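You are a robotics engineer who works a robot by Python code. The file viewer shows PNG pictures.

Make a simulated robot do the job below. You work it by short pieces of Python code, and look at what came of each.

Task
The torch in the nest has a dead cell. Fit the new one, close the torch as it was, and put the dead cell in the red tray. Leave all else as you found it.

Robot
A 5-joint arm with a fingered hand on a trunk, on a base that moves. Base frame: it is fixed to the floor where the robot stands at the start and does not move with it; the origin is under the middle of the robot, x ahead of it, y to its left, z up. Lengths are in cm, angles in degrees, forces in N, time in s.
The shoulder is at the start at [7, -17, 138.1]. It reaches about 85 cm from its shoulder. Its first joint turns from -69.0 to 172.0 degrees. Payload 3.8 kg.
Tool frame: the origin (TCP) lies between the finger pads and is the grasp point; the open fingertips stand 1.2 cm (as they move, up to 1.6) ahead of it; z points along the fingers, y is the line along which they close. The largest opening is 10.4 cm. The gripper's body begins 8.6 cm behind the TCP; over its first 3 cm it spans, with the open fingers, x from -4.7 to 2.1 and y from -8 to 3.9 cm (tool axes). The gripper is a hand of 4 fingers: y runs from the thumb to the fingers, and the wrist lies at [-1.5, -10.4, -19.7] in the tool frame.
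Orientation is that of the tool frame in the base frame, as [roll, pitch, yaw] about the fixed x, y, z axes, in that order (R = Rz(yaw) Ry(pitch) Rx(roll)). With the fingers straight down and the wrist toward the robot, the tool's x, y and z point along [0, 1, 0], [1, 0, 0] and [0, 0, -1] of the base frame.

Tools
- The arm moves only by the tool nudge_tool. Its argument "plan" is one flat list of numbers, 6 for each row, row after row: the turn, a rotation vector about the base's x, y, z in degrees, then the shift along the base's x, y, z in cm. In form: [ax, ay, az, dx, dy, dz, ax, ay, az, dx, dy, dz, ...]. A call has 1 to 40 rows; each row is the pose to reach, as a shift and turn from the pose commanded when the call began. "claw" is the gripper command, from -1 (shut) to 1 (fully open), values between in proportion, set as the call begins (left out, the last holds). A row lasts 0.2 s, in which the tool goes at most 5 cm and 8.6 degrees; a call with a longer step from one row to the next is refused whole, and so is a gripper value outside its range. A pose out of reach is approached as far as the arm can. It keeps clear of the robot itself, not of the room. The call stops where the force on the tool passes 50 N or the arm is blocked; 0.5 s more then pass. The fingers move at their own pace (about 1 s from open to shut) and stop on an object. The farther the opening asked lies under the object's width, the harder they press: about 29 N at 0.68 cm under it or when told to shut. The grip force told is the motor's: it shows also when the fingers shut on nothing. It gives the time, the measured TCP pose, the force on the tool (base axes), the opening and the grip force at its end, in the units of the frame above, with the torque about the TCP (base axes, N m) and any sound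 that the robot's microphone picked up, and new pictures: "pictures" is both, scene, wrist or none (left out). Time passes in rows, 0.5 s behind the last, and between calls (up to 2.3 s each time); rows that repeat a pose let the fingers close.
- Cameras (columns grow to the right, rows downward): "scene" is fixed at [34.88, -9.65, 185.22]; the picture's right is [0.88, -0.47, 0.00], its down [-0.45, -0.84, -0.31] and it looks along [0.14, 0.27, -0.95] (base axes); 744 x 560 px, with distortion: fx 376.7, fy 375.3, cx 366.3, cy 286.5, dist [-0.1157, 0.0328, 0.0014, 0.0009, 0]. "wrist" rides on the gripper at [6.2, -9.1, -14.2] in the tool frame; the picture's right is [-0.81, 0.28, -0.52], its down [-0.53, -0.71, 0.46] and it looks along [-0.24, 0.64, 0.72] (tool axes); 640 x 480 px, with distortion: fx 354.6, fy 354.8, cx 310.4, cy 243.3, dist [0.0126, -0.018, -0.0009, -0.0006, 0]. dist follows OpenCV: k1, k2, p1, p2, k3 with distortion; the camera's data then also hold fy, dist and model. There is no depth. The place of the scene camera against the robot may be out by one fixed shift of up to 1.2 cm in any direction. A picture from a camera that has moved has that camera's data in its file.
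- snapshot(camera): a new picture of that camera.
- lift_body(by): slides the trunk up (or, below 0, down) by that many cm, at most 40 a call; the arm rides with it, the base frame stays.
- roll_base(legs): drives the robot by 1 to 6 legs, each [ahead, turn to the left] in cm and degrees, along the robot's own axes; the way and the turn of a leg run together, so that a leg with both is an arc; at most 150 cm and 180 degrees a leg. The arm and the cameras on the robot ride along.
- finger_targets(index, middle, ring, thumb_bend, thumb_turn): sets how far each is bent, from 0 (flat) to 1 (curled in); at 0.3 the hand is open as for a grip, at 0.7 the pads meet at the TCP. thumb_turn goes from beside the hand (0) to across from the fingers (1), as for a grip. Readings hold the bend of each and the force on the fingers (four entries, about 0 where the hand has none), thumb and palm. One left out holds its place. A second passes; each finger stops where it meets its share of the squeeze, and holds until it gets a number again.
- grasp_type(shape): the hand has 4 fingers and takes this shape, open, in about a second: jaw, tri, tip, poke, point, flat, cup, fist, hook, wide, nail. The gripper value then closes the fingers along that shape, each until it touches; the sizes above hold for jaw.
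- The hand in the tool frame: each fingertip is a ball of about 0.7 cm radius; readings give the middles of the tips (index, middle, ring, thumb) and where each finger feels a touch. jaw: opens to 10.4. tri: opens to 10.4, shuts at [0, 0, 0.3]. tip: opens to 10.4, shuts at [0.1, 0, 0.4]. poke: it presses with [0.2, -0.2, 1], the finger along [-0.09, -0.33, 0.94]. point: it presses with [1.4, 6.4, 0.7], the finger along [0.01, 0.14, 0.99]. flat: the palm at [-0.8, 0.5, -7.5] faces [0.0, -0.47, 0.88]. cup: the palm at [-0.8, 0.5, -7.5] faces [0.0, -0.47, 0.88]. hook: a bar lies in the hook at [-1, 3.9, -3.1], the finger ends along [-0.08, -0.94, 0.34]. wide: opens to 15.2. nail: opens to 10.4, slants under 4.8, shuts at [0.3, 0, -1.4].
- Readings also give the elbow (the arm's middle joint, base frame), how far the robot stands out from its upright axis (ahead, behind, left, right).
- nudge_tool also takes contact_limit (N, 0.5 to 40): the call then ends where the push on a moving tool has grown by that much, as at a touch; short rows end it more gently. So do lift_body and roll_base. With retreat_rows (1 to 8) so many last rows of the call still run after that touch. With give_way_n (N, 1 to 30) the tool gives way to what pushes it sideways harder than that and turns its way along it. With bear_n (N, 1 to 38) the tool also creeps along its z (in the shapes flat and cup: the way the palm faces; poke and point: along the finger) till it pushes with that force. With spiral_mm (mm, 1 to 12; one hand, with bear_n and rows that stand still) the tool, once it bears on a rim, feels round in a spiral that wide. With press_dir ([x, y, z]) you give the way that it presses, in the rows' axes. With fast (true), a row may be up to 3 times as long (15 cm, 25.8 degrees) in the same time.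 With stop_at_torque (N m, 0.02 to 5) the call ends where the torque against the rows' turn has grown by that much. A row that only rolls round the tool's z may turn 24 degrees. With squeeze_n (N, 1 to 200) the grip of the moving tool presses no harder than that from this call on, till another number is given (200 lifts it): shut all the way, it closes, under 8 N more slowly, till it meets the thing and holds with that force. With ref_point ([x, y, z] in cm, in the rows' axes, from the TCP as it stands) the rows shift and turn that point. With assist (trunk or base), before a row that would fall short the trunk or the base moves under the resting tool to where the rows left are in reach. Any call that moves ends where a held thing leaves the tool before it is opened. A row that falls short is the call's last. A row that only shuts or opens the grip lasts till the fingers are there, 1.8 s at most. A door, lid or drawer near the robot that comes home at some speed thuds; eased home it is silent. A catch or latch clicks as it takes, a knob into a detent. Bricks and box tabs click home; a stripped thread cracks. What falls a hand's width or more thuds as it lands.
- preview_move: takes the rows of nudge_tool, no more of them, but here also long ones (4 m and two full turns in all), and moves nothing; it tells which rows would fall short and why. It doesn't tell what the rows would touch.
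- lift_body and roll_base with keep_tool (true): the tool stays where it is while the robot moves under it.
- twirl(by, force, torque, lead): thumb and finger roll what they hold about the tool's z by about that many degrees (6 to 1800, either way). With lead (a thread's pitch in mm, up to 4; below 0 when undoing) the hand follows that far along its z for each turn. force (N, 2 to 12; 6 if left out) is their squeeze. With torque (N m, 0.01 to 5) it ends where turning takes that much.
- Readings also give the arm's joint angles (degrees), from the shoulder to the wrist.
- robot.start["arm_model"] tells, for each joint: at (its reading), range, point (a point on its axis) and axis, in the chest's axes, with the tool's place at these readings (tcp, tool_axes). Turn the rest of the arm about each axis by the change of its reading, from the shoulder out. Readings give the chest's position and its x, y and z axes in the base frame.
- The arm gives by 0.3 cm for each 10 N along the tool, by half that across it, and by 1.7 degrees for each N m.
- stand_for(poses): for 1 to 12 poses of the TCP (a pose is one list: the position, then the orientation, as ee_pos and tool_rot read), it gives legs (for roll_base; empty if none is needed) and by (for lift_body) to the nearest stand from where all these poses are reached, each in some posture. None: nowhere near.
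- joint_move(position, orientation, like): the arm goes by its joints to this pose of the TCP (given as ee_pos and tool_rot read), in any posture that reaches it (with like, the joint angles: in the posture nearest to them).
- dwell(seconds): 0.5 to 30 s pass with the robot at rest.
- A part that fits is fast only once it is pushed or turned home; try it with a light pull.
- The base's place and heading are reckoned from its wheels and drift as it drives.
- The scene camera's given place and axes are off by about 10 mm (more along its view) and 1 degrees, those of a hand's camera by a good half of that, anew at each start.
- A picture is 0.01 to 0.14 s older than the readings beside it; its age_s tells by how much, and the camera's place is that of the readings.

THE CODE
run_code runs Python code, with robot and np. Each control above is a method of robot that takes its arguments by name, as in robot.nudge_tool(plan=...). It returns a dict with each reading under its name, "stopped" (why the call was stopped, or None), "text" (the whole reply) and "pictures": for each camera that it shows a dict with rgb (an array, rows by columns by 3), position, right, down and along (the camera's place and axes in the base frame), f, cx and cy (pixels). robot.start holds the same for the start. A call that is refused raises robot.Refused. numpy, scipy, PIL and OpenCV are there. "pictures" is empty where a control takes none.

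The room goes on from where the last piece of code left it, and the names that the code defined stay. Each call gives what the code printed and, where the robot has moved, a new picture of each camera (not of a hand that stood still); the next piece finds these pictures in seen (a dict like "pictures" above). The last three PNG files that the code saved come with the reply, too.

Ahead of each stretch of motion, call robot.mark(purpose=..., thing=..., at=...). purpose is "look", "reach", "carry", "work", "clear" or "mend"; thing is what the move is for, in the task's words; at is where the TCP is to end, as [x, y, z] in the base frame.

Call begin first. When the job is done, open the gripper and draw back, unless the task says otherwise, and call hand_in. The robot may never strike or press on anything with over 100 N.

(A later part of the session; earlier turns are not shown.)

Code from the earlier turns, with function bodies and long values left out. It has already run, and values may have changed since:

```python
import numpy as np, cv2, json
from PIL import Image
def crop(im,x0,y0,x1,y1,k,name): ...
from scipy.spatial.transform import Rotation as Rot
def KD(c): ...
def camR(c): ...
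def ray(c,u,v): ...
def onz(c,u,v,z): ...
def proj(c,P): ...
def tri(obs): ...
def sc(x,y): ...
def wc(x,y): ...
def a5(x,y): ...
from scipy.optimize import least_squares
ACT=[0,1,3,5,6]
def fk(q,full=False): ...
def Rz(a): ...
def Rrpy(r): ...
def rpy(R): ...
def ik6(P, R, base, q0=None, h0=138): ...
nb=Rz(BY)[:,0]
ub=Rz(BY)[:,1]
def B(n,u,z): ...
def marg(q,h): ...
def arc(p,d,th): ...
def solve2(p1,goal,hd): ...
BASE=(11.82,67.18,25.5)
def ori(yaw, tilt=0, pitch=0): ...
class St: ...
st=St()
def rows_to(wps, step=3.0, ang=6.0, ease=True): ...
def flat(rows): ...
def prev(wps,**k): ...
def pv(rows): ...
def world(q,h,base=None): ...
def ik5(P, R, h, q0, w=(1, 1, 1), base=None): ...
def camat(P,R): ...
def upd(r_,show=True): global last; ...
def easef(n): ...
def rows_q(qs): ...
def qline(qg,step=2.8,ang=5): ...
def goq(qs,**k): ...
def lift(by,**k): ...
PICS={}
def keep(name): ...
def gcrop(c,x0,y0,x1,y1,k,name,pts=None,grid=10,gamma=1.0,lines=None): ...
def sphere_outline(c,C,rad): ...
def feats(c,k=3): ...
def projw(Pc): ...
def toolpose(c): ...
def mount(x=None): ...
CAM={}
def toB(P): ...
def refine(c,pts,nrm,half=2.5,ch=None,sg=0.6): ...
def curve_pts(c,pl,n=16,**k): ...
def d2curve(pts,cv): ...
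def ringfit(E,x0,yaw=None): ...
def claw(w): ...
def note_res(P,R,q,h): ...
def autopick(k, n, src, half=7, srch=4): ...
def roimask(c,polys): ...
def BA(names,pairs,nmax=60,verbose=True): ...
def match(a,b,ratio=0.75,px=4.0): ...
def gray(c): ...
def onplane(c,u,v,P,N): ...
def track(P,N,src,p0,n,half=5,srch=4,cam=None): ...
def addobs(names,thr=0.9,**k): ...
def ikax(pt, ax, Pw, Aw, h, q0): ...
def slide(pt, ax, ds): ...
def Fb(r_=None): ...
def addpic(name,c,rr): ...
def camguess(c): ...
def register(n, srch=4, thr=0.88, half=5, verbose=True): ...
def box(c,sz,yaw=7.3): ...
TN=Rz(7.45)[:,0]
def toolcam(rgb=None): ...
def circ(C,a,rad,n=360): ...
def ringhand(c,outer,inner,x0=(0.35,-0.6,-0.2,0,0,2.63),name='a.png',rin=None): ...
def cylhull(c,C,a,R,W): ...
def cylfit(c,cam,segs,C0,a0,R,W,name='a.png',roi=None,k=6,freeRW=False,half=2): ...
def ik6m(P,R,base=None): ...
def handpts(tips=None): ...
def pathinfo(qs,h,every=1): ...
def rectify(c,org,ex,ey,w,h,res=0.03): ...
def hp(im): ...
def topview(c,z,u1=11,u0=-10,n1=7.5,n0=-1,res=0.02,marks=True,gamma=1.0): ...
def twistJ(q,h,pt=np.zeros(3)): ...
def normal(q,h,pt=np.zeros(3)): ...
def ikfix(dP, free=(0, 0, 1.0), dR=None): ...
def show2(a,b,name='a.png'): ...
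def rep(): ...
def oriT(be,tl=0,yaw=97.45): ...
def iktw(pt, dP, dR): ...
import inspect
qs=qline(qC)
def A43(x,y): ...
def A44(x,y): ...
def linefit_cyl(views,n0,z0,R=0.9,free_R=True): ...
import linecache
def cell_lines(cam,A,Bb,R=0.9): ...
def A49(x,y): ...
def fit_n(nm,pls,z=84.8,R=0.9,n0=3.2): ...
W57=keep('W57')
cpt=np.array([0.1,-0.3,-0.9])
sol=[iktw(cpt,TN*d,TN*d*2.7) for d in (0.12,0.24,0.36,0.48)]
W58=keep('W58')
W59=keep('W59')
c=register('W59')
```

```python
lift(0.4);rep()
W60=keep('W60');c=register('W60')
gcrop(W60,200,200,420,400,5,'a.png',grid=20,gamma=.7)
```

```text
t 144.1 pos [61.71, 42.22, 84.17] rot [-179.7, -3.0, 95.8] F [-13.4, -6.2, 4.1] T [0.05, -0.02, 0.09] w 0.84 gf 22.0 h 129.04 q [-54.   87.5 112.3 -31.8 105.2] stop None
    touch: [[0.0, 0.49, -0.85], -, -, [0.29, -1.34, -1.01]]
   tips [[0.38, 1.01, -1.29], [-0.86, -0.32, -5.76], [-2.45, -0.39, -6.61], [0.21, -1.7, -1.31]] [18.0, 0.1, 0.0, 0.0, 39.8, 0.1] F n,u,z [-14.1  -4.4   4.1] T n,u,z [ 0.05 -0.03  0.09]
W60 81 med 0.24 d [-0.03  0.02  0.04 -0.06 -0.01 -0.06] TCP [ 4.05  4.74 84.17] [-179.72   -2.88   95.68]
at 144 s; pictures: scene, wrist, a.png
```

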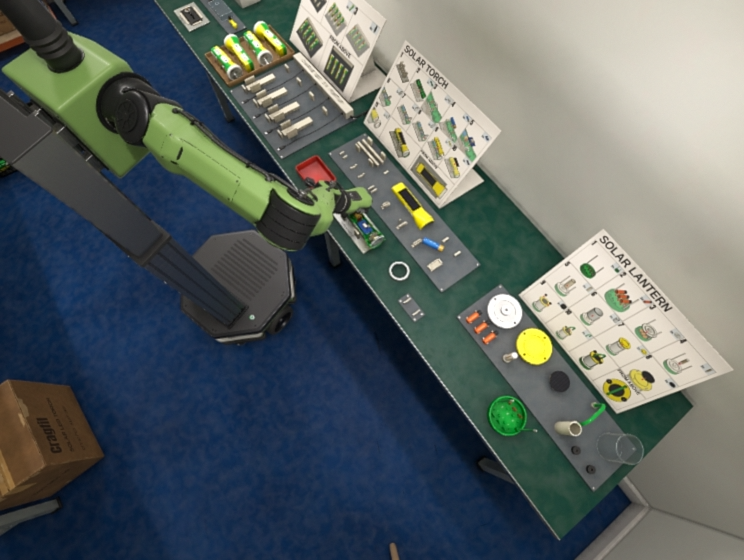

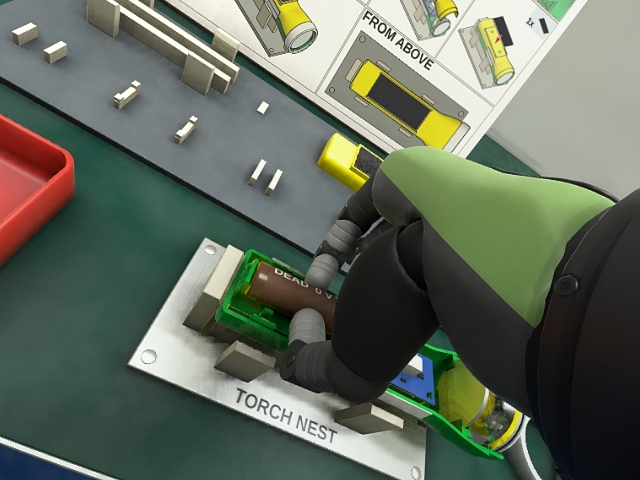

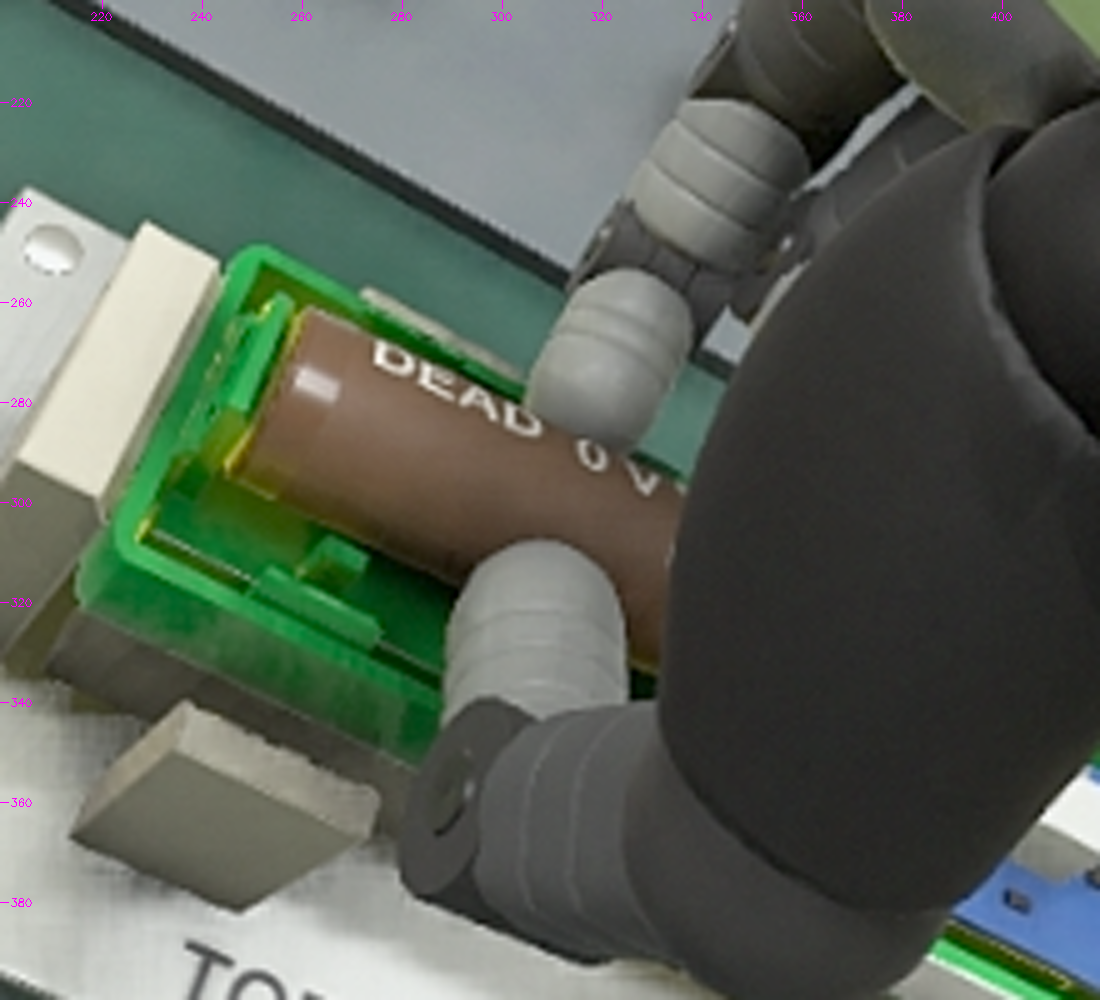

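```python
sol=[ikfix(TN*d) for d in (0.1,0.2,0.3,0.4)];print([round(s[1],2) for s in sol])
goq([s[0] for s in sol]);rep()
W61=keep('W61');c=register('W61')
gcrop(W61,200,200,420,400,5,'a.png',grid=20,gamma=.7)
```

```text
[np.float64(0.06), np.float64(0.12), np.float64(0.18), np.float64(0.24)]
t 145.3 pos [61.92, 42.13, 84.49] rot [-179.7, -3.0, 95.8] F [-18.5, -6.9, 9.2] T [0.0, 0.06, 0.15] w 0.82 gf 21.9 h 129.03 q [-54.3  89.  112.1 -31.5 106.8] stop None
    touch: [[-0.09, 0.36, -0.79], -, -, [0.33, -1.45, -0.96]] | joints allow a turn about the tool's z of: [0.0, 0.0]
   tips [[0.41, 0.92, -1.26], [-0.86, -0.32, -5.76], [-2.45, -0.39, -6.61], [0.21, -1.7, -1.31]] [17.7, 0.1, 0.0, 0.0, 42.9, 0.0] F n,u,z [-19.2  -4.4   9.2] T n,u,z [0.01 0.06 0.15]
W61 81 med 0.23 d [ 0.    0.03  0.03 -0.09 -0.01 -0.05] TCP [ 4.36  4.74 84.51] [-179.65   -2.89   95.66]
at 145 s; pictures: scene, wrist, a.png
```

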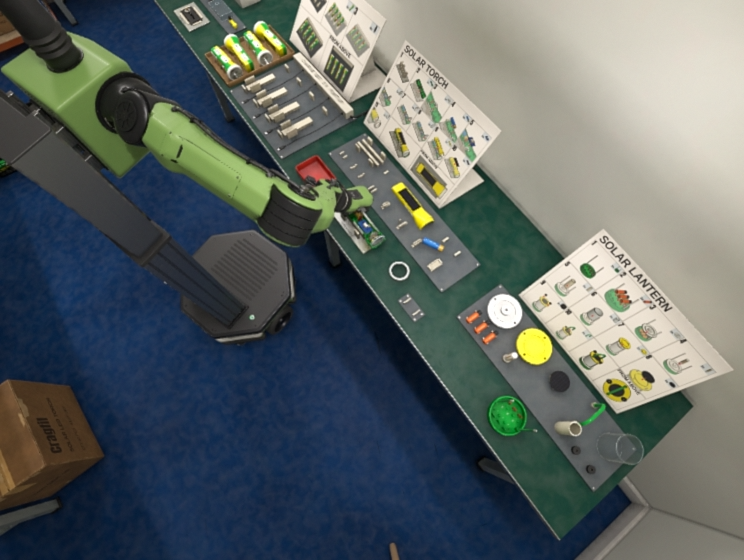

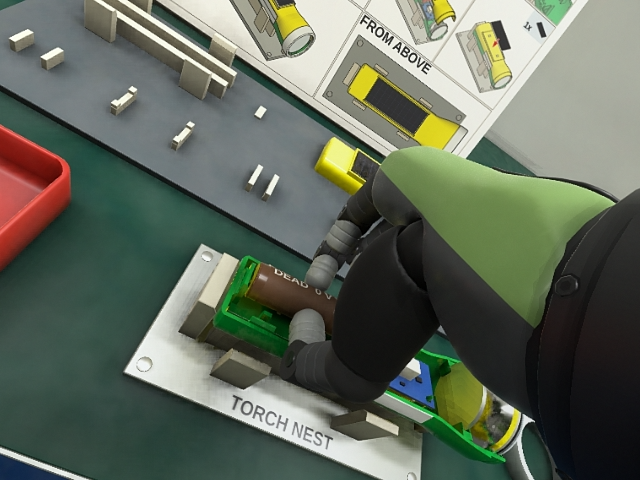

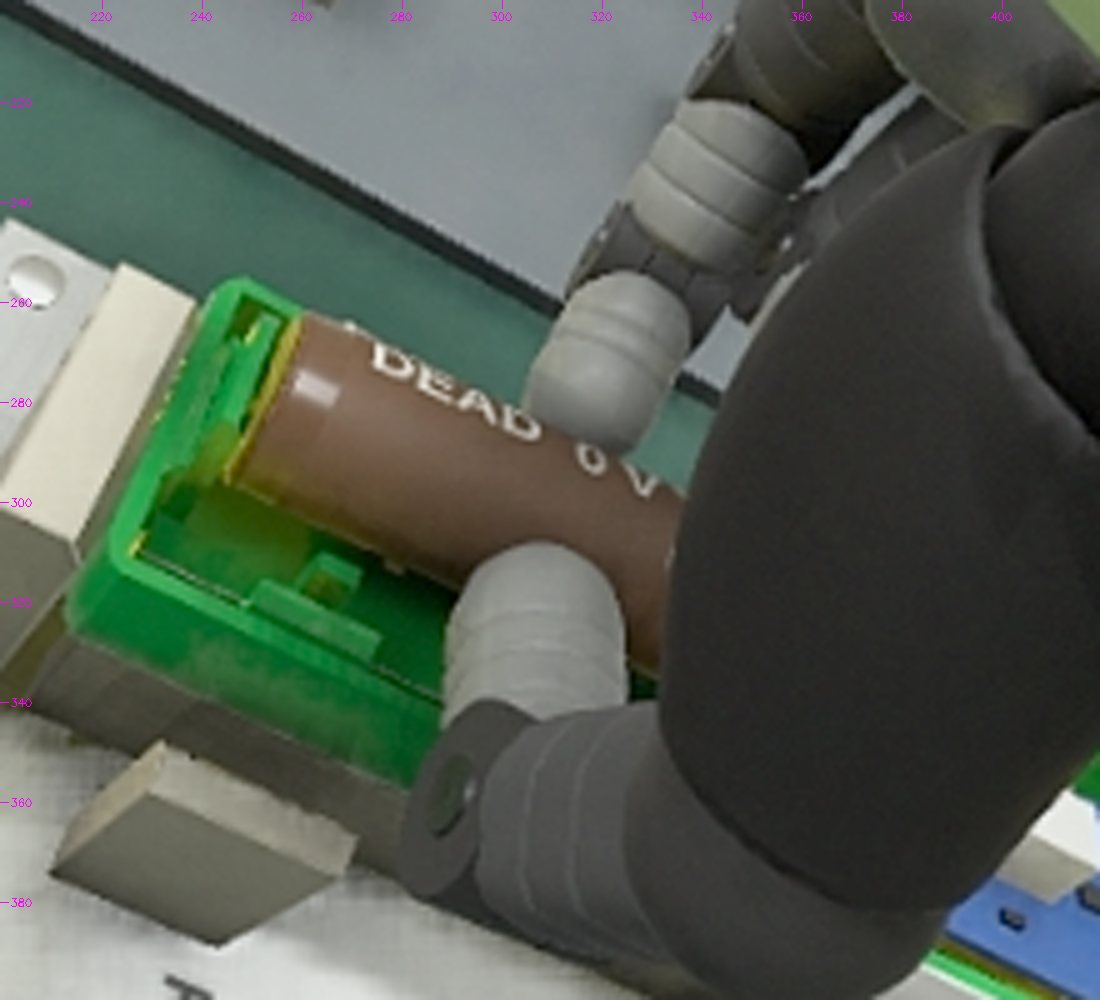

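```python
print(last['text'])
ims=[gcrop(PICS[k],205,230,345,370,4,None,grid=20,gamma=.6) for k in('W52','W58','W60','W61')]
Image.fromarray(np.vstack([np.hstack(ims[:2]),np.hstack(ims[2:])])).save('a.png')
ims=[gcrop(PICS[k],370,330,540,480,3,None,grid=20,gamma=.6) for k in('W52','W58','W60','W61')]
Image.fromarray(np.vstack([np.hstack(ims[:2]),np.hstack(ims[2:])])).save('b.png')
```

```text
t: 145.3
ee_pos: [61.92, 42.13, 84.49]
tool_rot: [-179.7, -3.0, 95.8]
wrist_force: [-18.5, -6.9, 9.2]
torque: [0.0, 0.06, 0.15]
grip_width: 0.82
grip_force: 21.9
shape: nail
bend: [0.74, 1.0, 1.0, 0.5, 1.0]
finger forces: [17.7, 0.1, 0.0, 0.0, 42.9, 0.0]
fingertips: [[0.41, 0.92, -1.26], [-0.86, -0.32, -5.76], [-2.45, -0.39, -6.61], [0.21, -1.7, -1.31]]
touch: [[-0.09, 0.36, -0.79], -, -, [0.33, -1.45, -0.96]]
joint angles: [-54.3, 89.0, 0.0, 112.1, 0.0, -31.5, 106.8]
elbow: [40.99, 24.79, 126.24]
joints allow a turn about the tool's z of: [0.0, 0.0]
trunk travel left (down, up): [-74.2, 19.8]
robot x, y, heading: [11.76, 67.13, 25.6]
stands out: [39.9, 27.2, 30.9, 57.0]
chest position: [11.41, 66.98, 129.03]
chest axes: [[0.9026, 0.4304, 0.0036], [-0.4304, 0.9027, -0.001], [-0.0037, -0.0007, 1.0]]
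at 145 s; pictures: a.png, b.png
```

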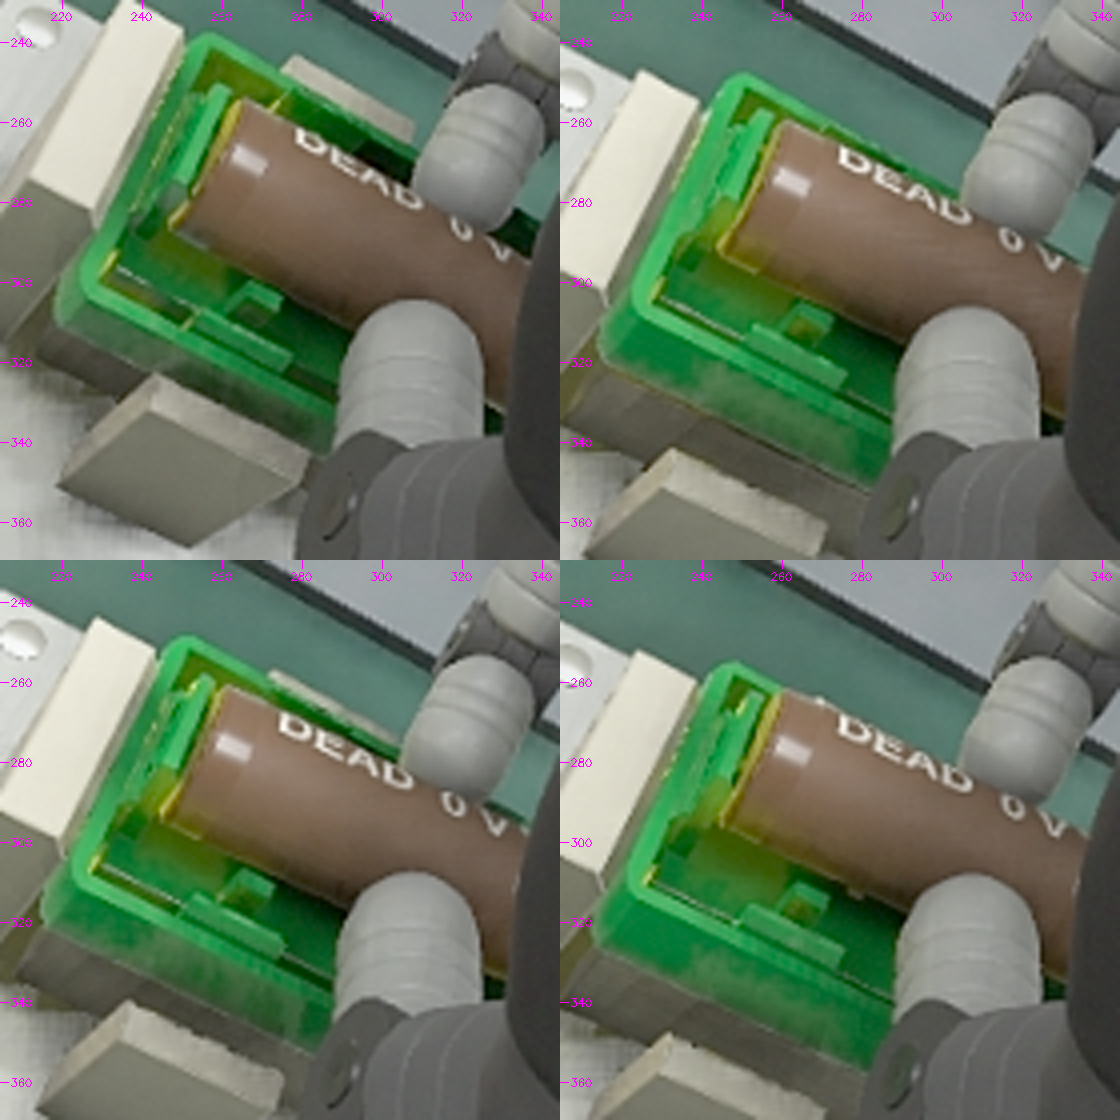

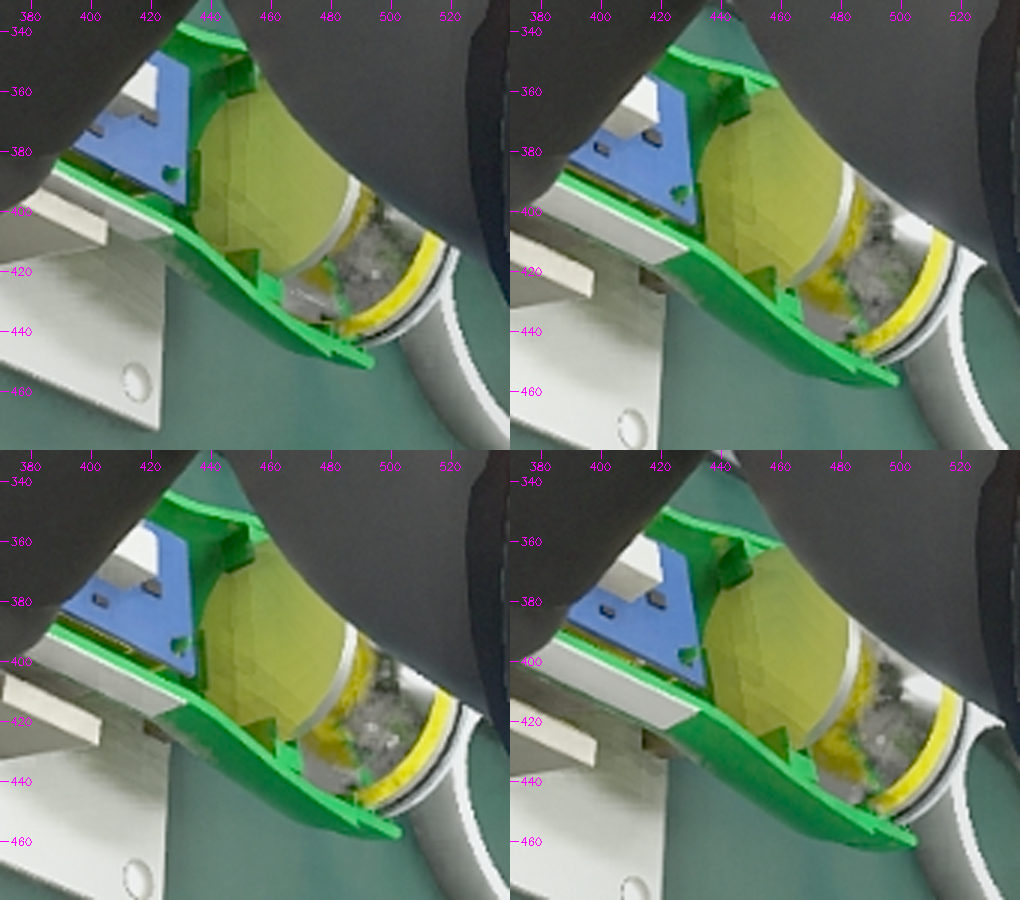

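```python
def Pa(x,y): return (205+(x%560+.5)/4-.5,230+(y%560+.5)/4-.5)
def Pb(x,y): return (370+(x%510+.5)/3-.5,330+(y%450+.5)/3-.5)
SH={'cf':(84.53,[Pa(205,45),Pa(742,82),Pa(190,645),Pa(735,672)]),
'cn':(84.53,[Pa(90,285),Pa(643,305),Pa(85,872),Pa(638,880)]),
'post':(84.8,[Pa(262,295),Pa(812,315),Pa(255,880),Pa(810,897)]),
'plf':(85.35,[Pa(220,90),Pa(765,118),Pa(205,683),Pa(750,708)]),
'tab':(84.72,[Pa(287,362),Pa(845,380),Pa(282,945),Pa(842,955)]),
'pin':(84.45,[Pb(170,175),Pb(682,193),Pb(182,645),Pb(690,657)]),
'spig':(84.53,[Pb(372,365),Pb(897,382),Pb(400,832),Pb(915,843)]),
'pcbf':(84.36,[Pb(188,70),Pb(685,97),Pb(190,550),Pb(695,570)]),
'sw':(84.53,[Pb(175,232),Pb(692,250),Pb(187,702),Pb(698,708)])}
M3=np.array([onz(CAM['W52'],*v[1][0],v[0]) for v in SH.values()]);print(toB(M3).round(2))
C0=B(3.14,4.75,84.8)
def shellpose(nm,U,M=M3,x0=np.zeros(6)):
    f=lambda x:(proj(CAM[nm],(M-C0)@Rot.from_rotvec(x[3:],degrees=True).as_matrix().T+C0+x[:3])-U).ravel()
    o=least_squares(f,x0,loss='soft_l1');return o.x,np.sqrt(np.mean(o.fun**2))
cellsil={'W52':[[Pa(250,102),Pa(290,122)],[Pa(200,250),Pa(340,322)],[Pa(510,240),Pa(525,250)]],
'W58':[[Pa(795,124),Pa(830,138)],[Pa(760,275),Pa(890,338)],[Pa(1050,250),Pa(1080,268)]],
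'W60':[[Pa(232,688),Pa(270,702)],[Pa(200,838),Pa(335,903)],[Pa(490,812),Pa(520,830)]],
'W61':[[Pa(790,691),Pa(815,700)],[Pa(765,842),Pa(845,882)],[Pa(1050,815),Pa(1080,832)]]}
for i,nm in enumerate(('W52','W58','W60','W61')):
    U=np.array([v[1][i] for v in SH.values()]);x,r=shellpose(nm,U)
    Rs=Rot.from_rotvec(x[3:],degrees=True).as_matrix()
    c=CAM[nm];tips=np.array(PICS[nm]['tips']);mid=(tips[0]+tips[3])/2+[0,0,0.42]
    Cw=c['P']+c['R']@mid
    rel=toB(Rs.T@(Cw-C0-x[:3])+C0)
    print(nm,'shell shift',(np.array([x[:3]@nb,x[:3]@ub,x[2]])).round(2),'rot n,u,z',np.array([x[3:]@nb,x[3:]@ub,x[5]]).round(1),'rms',round(r,2),'| pinch middle in shell',rel.round(2))
    # silhouette offset of the cell from its seat, across the view
    e=np.vstack([curve_pts(PICS[nm],pl,n=6,half=2) for pl in cellsil[nm]]);d=np.array([ray(c,*p)[1] for p in e])
    A=C0+x[:3];a=Rs@ub;m=np.cross(d,a);m/=np.linalg.norm(m,axis=1)[:,None];s=(m@(c['position']-A)).reshape(3,6).mean(1);print('    sil',s.round(2))
```

```text
[[ 4.88  8.65 84.53]
 [ 1.17  8.64 84.53]
 [ 1.92  6.83 84.8 ]
 [ 3.78  8.37 85.35]
 [ 1.35  6.24 84.72]
 [ 2.03 -3.13 84.45]
 [ 0.48 -8.   84.53]
 [ 4.31 -3.56 84.36]
 [ 1.05 -3.22 84.53]]
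W52 shell shift [0. 0. 0.] rot n,u,z [0. 0. 0.] rms 0.0 | pinch middle in shell [ 3.14  4.93 84.86]
    sil [ 0.93 -0.95  0.91]
W58 shell shift [ 0.48 -0.02  0.44] rot n,u,z [1.1 9.6 0.3] rms 0.46 | pinch middle in shell [ 3.2   4.87 84.97]
    sil [ 0.97 -0.83  1.13]
W60 shell shift [ 0.51 -0.04 -0.  ] rot n,u,z [-0.8  6.3 -0.2] rms 0.87 | pinch middle in shell [ 3.18  5.03 85.08]
    sil [ 0.97 -0.87  1.08]
W61 shell shift [ 0.67 -0.07  0.09] rot n,u,z [-1.1 12.4 -0.3] rms 1.5 | pinch middle in shell [ 3.19  5.07 85.33]
    sil [ 1.19 -0.64  1.28]
at 145 s; pictures: none, as the robot has not moved
```

```python
lift(0.55);rep()
W62=keep('W62');c=register('W62')
gcrop(W62,200,200,420,400,5,'a.png',grid=20,gamma=.7)
```

```text
t 146.1 pos [62.57, 42.28, 85.07] rot [-179.7, -2.8, 95.5] F [0.6, 0.0, 0.0] T [0.03, 0.0, 0.0] w 0.82 gf 21.7 h 129.61 q [-54.1  89.1 111.8 -31.5 107. ] stop None
    touch: [[0.01, 0.56, -0.83], -, -, [0.13, -1.08, -1.05]] | heard: pop
   tips [[0.49, 0.93, -1.21], [-0.86, -0.32, -5.76], [-2.45, -0.39, -6.61], [0.26, -1.54, -1.33]] [22.6, 0.0, 0.1, 0.0, 24.0, 0.1] F n,u,z [ 0.6 -0.1  0. ] T n,u,z [ 0.03 -0.    0.  ]
W62 81 med 0.31 d [-0.    0.05 -0.03 -0.08  0.01  0.04] TCP [ 5.07  4.7  85.06] [-179.68   -2.74   95.52]
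at 146 s; pictures: scene, wrist, a.png
```

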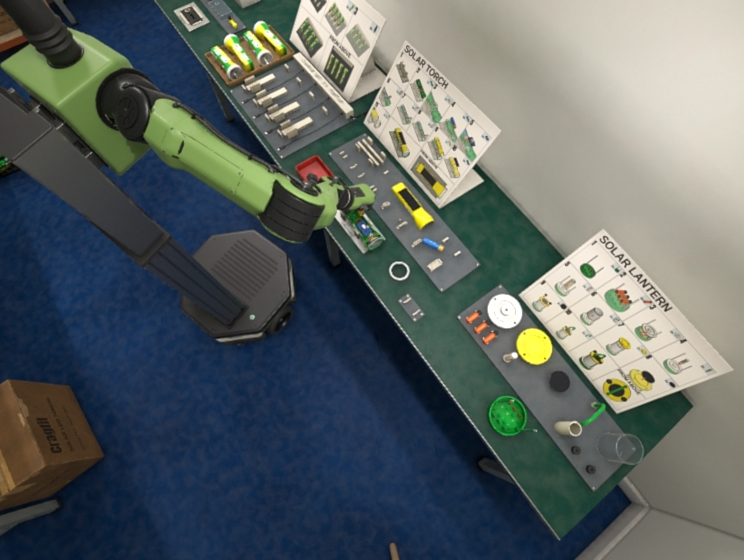

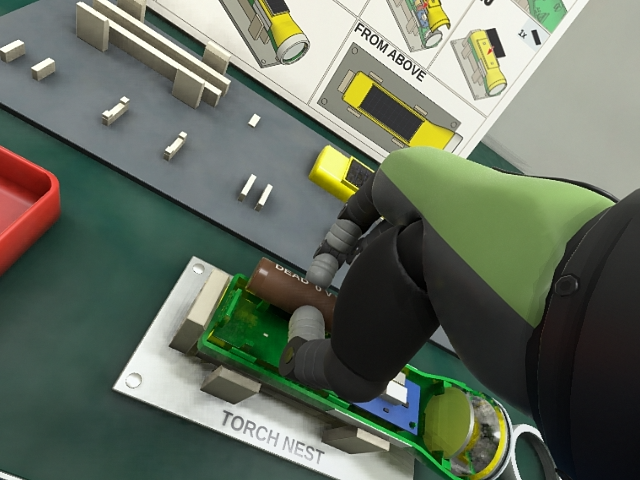

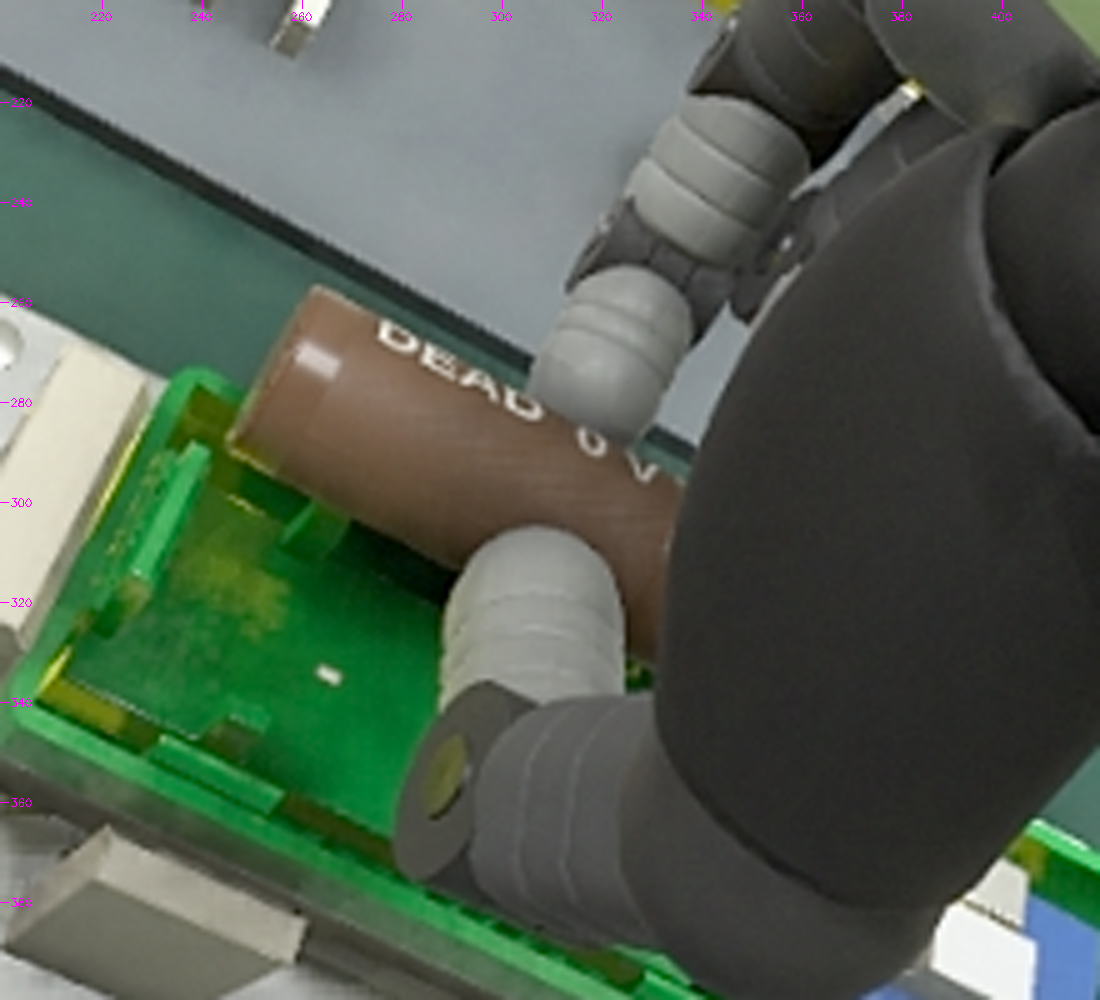

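```python
gcrop(PICS['W2'],40,280,230,460,5,'a.png',grid=20)
Image.fromarray(np.hstack([gcrop(PICS['W44'],0,130,100,300,5,None,grid=20),gcrop(PICS['W52'],0,90,100,260,5,None,grid=20)])).save('b.png')
Image.fromarray(cv2.resize(PICS['W62']['rgb'][200:,80:560],None,fx=2.6,fy=2.6,interpolation=cv2.INTER_CUBIC)).save('c.png')
```

```text
at 146 s; pictures: a.png, b.png, c.png
```

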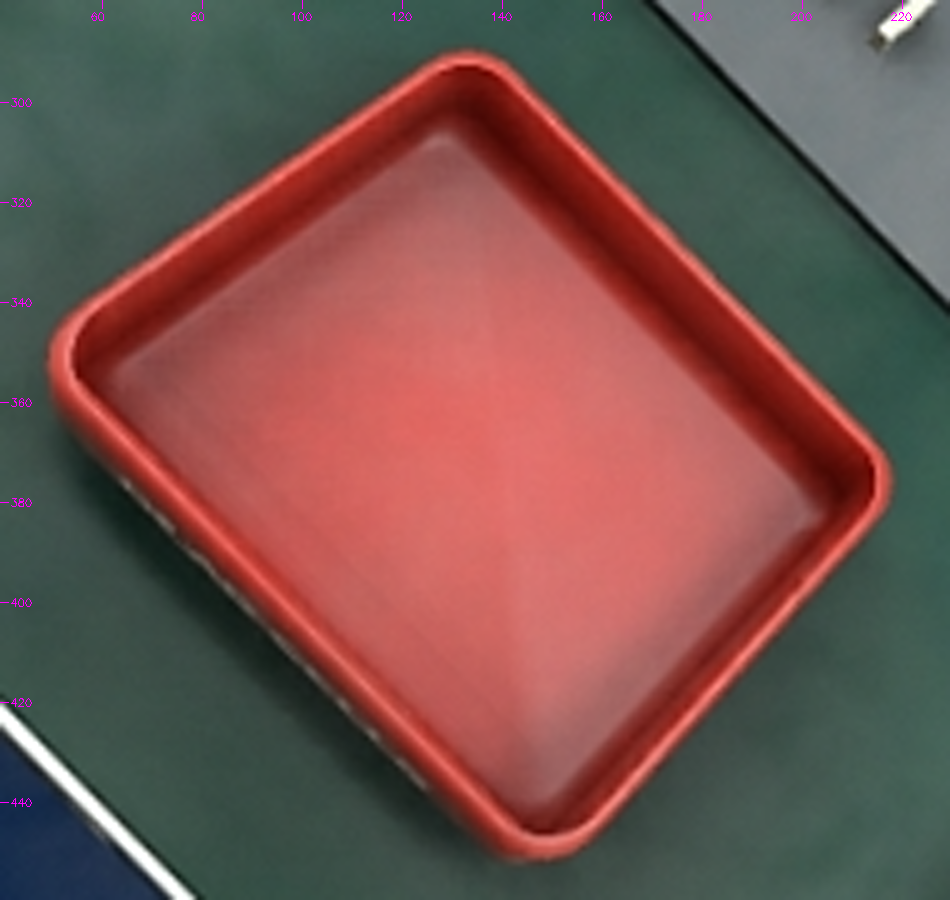

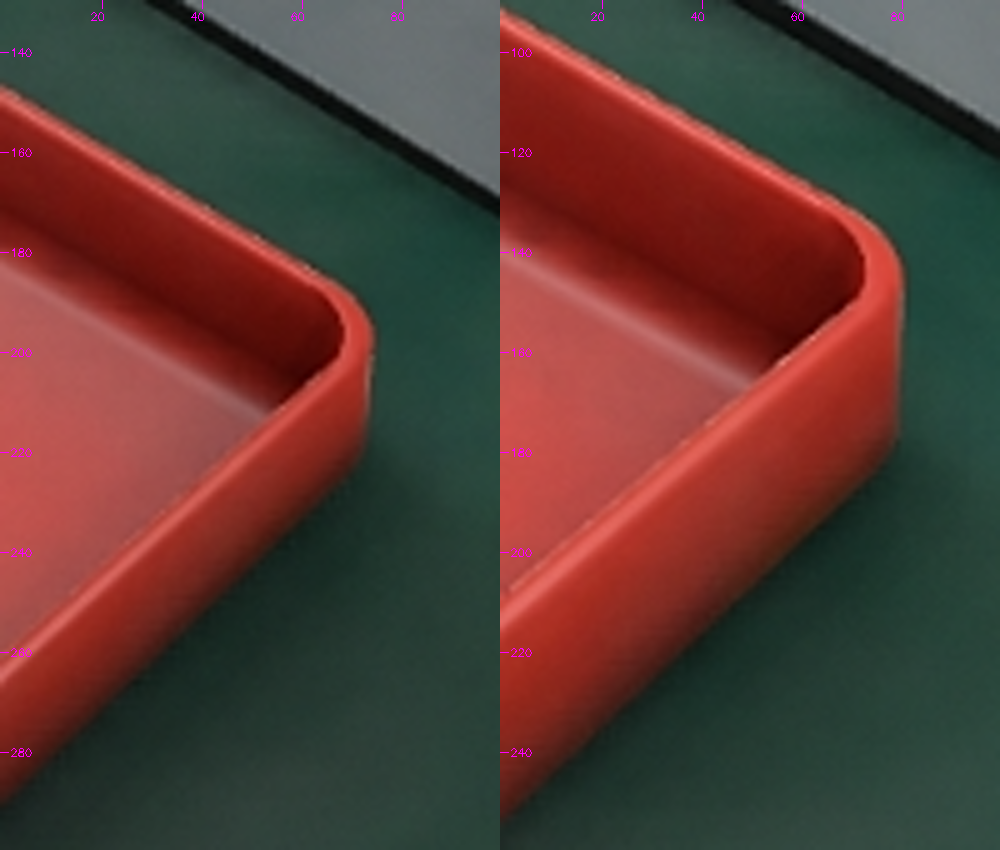

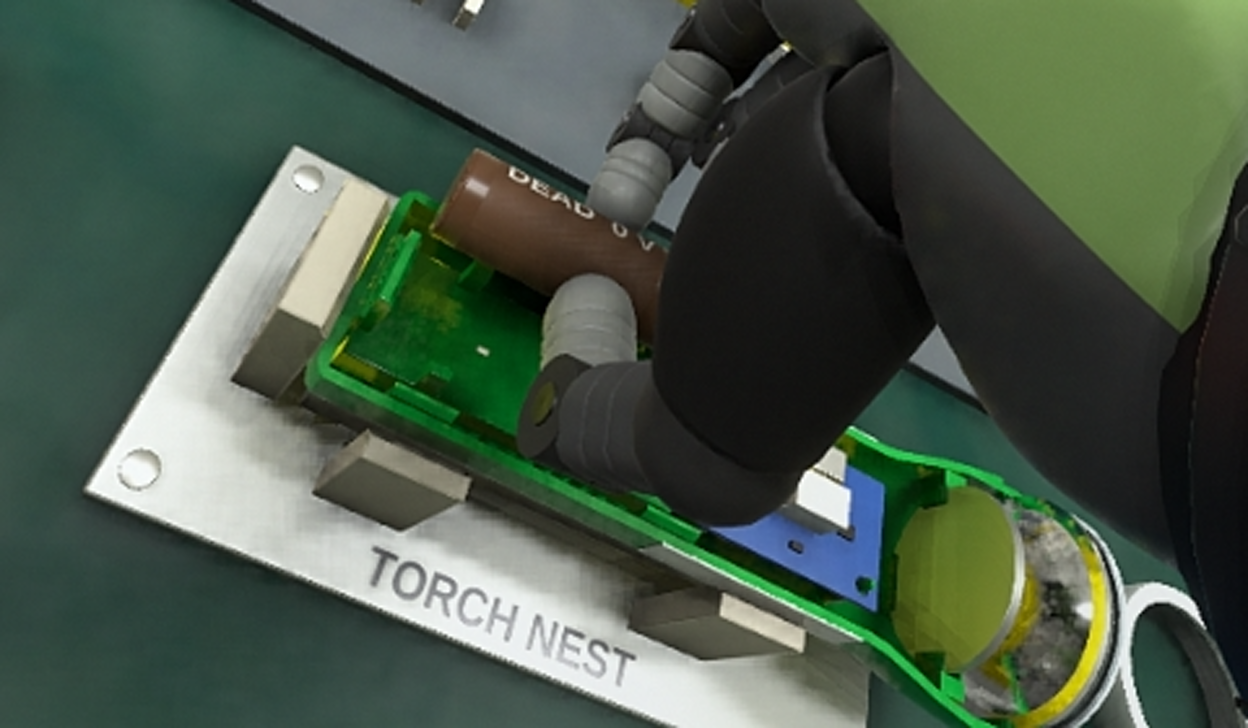

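```python
r_=tri([(CAM['W2'],40+880/5,280+472/5),(CAM['W44'],352/5,130+312/5),(CAM['W52'],(875-500)/5,90+245/5)]);print(toB(r_[0]),r_[1]);zt=r_[0][2]
for p in[(468,58),(62,352),(545,847),(880,472)]: print(toB(onz(CAM['W2'],40+p[0]/5,280+p[1]/5,zt)).round(1))
cpt=np.array([0.1,-0.25,-0.9])
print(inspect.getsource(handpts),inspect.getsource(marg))
res=[]
for u in(22.5,23.5):
  for n in(2.3,3.5):
    for yaw in range(60,141,10):
      for be in(0,5,10):
        for tl in(-15,-10,-5,0,5,10,15,20):
            R_=ori(yaw,tl,be);P_=B(n,u,81.5)-R_@cpt
            q,h,e=ik6(P_,R_,BASE,st.q,st.h)
            if e<0.02: res.append((round(min(marg(q,h),99),1),u,n,yaw,be,tl,round(h,1),q[ACT].round(0)))
res.sort(key=lambda r:-min(r[0],8)+abs(r[4])*0.3+abs(r[5])*0.15+abs(r[3]-95)*0.04)
for r in res[:25]: print(r)
```

```text
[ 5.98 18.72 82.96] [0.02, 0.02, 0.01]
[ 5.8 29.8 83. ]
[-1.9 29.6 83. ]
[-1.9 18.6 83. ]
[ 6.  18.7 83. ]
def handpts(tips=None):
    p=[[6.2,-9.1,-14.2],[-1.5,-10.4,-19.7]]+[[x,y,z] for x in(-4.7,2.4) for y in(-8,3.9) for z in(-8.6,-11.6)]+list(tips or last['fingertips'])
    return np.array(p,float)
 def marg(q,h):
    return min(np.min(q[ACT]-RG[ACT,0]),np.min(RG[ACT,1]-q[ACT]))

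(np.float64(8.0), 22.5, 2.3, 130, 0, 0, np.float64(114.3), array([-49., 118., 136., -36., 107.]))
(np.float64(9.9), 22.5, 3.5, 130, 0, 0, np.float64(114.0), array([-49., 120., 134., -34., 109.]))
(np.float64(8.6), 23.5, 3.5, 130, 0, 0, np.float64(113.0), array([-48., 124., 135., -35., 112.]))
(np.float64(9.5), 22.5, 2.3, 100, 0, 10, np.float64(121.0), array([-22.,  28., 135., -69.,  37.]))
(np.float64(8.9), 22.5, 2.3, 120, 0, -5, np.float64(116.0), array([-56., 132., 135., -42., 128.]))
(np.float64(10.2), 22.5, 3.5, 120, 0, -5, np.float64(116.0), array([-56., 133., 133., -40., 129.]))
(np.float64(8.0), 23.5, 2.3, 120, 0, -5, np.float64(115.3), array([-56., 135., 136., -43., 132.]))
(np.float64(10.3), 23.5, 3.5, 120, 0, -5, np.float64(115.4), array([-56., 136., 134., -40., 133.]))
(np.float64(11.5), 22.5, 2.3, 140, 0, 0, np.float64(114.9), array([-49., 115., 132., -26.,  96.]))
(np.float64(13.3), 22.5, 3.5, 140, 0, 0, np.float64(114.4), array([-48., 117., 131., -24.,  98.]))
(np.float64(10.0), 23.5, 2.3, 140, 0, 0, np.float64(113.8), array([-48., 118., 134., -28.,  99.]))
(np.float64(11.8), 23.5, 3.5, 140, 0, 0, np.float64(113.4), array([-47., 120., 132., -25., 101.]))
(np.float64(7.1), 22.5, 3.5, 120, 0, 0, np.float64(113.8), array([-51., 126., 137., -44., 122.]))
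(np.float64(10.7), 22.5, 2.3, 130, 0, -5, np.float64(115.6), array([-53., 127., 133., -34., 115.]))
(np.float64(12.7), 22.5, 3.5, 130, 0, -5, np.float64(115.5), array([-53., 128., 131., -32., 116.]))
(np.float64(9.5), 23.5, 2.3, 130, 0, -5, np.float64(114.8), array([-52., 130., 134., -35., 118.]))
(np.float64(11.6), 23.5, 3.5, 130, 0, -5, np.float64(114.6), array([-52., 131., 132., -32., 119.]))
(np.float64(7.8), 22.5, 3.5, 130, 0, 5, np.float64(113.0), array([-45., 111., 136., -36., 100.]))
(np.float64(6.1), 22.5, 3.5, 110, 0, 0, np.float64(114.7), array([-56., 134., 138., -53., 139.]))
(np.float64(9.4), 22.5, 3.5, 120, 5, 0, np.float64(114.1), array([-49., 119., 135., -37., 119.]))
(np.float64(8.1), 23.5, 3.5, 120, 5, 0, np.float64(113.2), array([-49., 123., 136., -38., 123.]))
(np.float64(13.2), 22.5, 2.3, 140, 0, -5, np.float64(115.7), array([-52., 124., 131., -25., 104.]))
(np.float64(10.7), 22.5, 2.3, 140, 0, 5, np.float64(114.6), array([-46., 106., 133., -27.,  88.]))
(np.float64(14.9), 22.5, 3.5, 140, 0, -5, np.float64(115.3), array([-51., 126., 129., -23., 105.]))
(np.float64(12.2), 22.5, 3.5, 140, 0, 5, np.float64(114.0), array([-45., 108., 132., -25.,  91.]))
at 146 s; pictures: none, as the robot has not moved
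```

```python
RT=ori(135,0,1);PT=B(2.2,23.6,81.45)-RT@cpt
qT,hT,e=ik6(PT,RT,BASE,[-49,118,0,135,0,-32,105],114);print(qT[ACT],hT,e)
qs=qline(qT);pathinfo(qs,st.h+1.5)
print(robot.preview_move(plan=flat(rows_q(qs)))['text'][:400])
```

```text
Traceback (most recent call last):
  File "code118", line 3, in <module>
    qT,hT,e=ik6(PT,RT,BASE,[-49,118,0,135,0,-32,105],114);print(qT[ACT],hT,e)
            ~~~^^^^^^^^^^^^^^^^^^^^^^^^^^^^^^^^^^^^^^^^^^
  File "code5", line 27, in ik6
    r=least_squares(f,np.clip(x0,lo+1e-3,hi-1e-3),bounds=(lo,hi))
  File "code5", line 23, in f
    q=np.zeros(7);q[ACT]=x[:5];p,r=fk(q)
                                   ~~^^^
  File "code5", line 10, in fk
    pts.append(R@PT[i]+t)
               ~^~~~~~
ValueError: matmul: Input operand 1 does not have enough dimensions (has 0, gufunc core with signature (n?,k),(k,m?)->(n?,m?) requires 1)
at 146 s; pictures: none, as the robot has not moved
```

```python
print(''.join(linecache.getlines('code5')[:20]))
import types,dis
used=set()
def names(co):
    s={i.argval for i in dis.get_instructions(co) if i.opname=='LOAD_GLOBAL'}
    for k in co.co_consts:
        if isinstance(k,types.CodeType): s|=names(k)
    return s
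G=globals()
for k,v in list(G.items()):
    if isinstance(v,types.FunctionType):
        for n in names(v.__code__):
            if n in G and not callable(G[n]) and not isinstance(G[n],types.ModuleType): used.add((n,k))
from collections import defaultdict
dd=defaultdict(list)
for n,k in used: dd[n].append(k)
for n in sorted(dd): print(n,dd[n][:5])
```

```text
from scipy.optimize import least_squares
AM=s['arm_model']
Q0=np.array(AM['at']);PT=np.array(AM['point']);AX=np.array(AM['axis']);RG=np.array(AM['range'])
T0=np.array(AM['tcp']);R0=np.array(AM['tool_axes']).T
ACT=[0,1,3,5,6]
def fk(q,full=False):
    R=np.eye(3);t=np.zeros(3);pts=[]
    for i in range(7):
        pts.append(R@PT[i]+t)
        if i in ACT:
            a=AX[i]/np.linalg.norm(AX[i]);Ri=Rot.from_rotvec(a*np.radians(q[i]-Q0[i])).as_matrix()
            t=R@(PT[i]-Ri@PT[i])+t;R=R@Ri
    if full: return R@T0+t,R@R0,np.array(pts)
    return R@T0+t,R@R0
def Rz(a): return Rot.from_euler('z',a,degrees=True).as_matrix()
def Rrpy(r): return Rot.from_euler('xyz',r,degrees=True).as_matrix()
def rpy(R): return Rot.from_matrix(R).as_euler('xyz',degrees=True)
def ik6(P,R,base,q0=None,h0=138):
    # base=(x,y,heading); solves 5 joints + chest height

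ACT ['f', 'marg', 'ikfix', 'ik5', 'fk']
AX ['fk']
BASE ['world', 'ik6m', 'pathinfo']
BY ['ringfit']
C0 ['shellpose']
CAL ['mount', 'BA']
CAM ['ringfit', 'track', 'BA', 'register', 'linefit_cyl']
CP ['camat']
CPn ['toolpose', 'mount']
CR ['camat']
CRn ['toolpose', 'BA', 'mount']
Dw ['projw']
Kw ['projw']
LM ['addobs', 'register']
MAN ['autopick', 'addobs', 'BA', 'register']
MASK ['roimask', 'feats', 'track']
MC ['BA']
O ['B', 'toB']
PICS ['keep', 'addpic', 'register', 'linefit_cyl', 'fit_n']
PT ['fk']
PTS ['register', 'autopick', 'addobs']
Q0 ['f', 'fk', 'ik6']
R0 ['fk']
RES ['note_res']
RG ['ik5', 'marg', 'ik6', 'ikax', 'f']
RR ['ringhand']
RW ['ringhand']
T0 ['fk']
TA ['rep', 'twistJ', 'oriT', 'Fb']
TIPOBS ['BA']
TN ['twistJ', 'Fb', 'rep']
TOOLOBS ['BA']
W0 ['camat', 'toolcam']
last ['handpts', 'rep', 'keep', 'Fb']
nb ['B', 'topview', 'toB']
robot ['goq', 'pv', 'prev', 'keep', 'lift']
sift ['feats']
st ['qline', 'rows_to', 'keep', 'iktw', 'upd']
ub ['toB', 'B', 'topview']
at 146 s; pictures: none, as the robot has not moved
```

```python
PT=np.array(robot.start['arm_model']['point'])
print(world(st.q,st.h)[0],st.P)
Rtr=ori(135,0,1);Ptr=B(2.2,23.6,81.45)-Rtr@cpt
qT,hT,e=ik6(Ptr,Rtr,BASE,[-49,118,0,135,0,-32,105],114);print(qT[ACT],hT,e)
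qs=qline(qT);pathinfo(qs,st.h+1.5)
print(robot.preview_move(plan=flat(rows_q(qs)))['text'][:400])
```

```text
[62.55 42.25 85.11] [62.57 42.28 85.07]
[-47.79 119.19 135.46 -31.25 104.74] 113.52647641871559 2.0812136199165517e-14
tcp [ 5.5  6.1 87.5] cam [ -3.8  11.4 102. ] body zmin 95.8 tips zmin 88.7 elbow [-17. -10. 129.]
tcp [ 6.   8.4 88.8] cam [ -3.7  12.9 103.3] body zmin 97.1 tips zmin 90.1 elbow [-16.  -9. 130.]
tcp [ 6.4 11.1 90.5] cam [ -3.8  14.8 104.8] body zmin 98.7 tips zmin 91.7 elbow [-15.  -8. 132.]
tcp [ 6.4 14.  92.2] cam [ -4.2  16.7 106.5] body zmin 100.4 tips zmin 93.5 elbow [-13.  -7. 133.]
tcp [ 5.9 16.8 93.9] cam [ -4.9  18.5 108.1] body zmin 102.1 tips zmin 95.1 elbow [-11.  -6. 135.]
tcp [ 5.1 19.3 95.4] cam [ -5.8  20.1 109.6] body zmin 103.6 tips zmin 96.6 elbow [-10.  -5. 137.]
tcp [ 4.1 21.3 96.6] cam [ -6.8  21.4 110.9] body zmin 105.0 tips zmin 97.9 elbow [ -9.  -4. 138.]
tcp [ 3.2 22.8 97.6] cam [ -7.7  22.2 111.8] body zmin 106.0 tips zmin 98.8 elbow [ -8.  -3. 139.]
tcp [ 2.4 23.7 98.1] cam [ -8.4  22.8 112.4] body zmin 106.6 tips zmin 99.4 elbow [ -7.  -2. 140.]
every row is in reach
fingertips at the last pose, as now bent (base frame): [[58.2, 61.7, 97.7], [58.2, 59.8, 102.3], [59.3, 58.6, 103.1], [56.4, 59.8, 97.9]]
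at 146 s; pictures: scene, wrist
```

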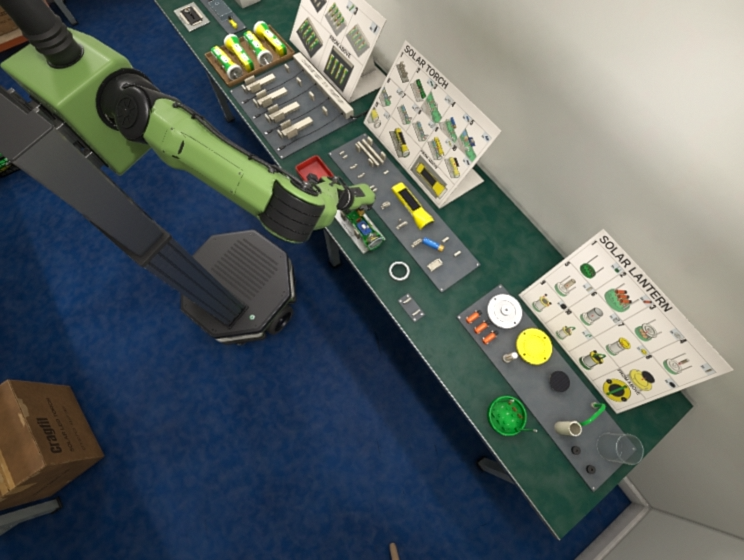

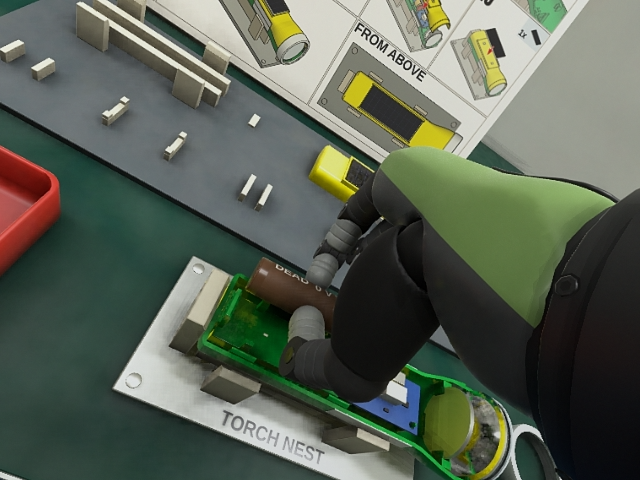

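```python
robot.mark(purpose="carry",thing="dead cell to the red tray",at=[float(x) for x in Ptr.round(1)])
lift(1.2)
W63=keep('W63');register('W63')
goq(qline(qT));rep()
lift(Ptr[2]+2.2-st.P[2]);rep()
W64=keep('W64');c=register('W64')
Image.fromarray(cv2.resize(W64['rgb'],None,fx=2,fy=2,interpolation=cv2.INTER_CUBIC)).save('a.png')
print(toB(st.P+st.R@cpt))
```

```text
t 146.8 pos [62.52, 42.23, 86.33] rot [-179.8, -2.8, 95.4] F [0.8, -0.1, -0.3] T [-0.02, 0.03, -0.01] w 0.82 gf 22.2 h 130.81 q [-54.1  89.2 112.  -31.7 107.1] stop None
    touch: [[-0.02, 0.53, -0.84], -, -, [0.09, -1.08, -0.98]]
W63 79 med 0.30 d [-0.02  0.07  0.07 -0.02 -0.03  0.01] TCP [ 4.94  4.72 86.34] [-179.75   -2.76   95.43]
t 149.0 pos [57.81, 60.92, 97.78] rot [-179.9, -1.0, 135.1] F [0.1, 0.1, -0.1] T [-0.04, 0.01, 0.02] w 0.77 gf 21.8 h 130.77 q [-47.7 119.7 135.3 -30.9 105.1] stop None
    touch: [[0.06, 0.53, -0.77], -, -, [0.09, -1.08, -1.08]] | joints allow a turn about the tool's z of: [0.0, 0.0]
   tips [[0.49, 0.93, -1.21], [-0.86, -0.32, -5.76], [-2.45, -0.39, -6.61], [0.26, -1.54, -1.33]] [22.7, 0.0, 0.0, 0.0, 23.3, 0.1] F n,u,z [ 0.1  0.1 -0.1] T n,u,z [-0.04  0.02  0.02]
t 151.3 pos [57.77, 60.85, 82.79] rot [-179.9, -1.2, 135.1] F [0.3, 0.3, 0.5] T [0.04, 0.01, 0.0] w 0.76 gf 21.8 h 115.63 q [-47.7 119.7 135.2 -30.8 105.3] stop None
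    touch: [[0.11, 0.63, -0.76], -, -, [0.25, -1.16, -1.01]]
   tips [[0.49, 0.93, -1.21], [-0.86, -0.32, -5.76], [-2.45, -0.39, -6.61], [0.22, -1.61, -1.41]] [22.8, 0.1, 0.0, 0.1, 23.3, 0.1] F n,u,z [0.3 0.3 0.5] T n,u,z [0.04 0.   0.  ]
W64 5 med 0.12 d [ 0.08  0.06 -0.03 -0.02  0.02  0.01] TCP [ 2.62 23.71 82.76] [-179.89   -1.14  135.08]
[ 2.23 23.64 83.69]
at 151 s; pictures: scene, wrist, a.png
```

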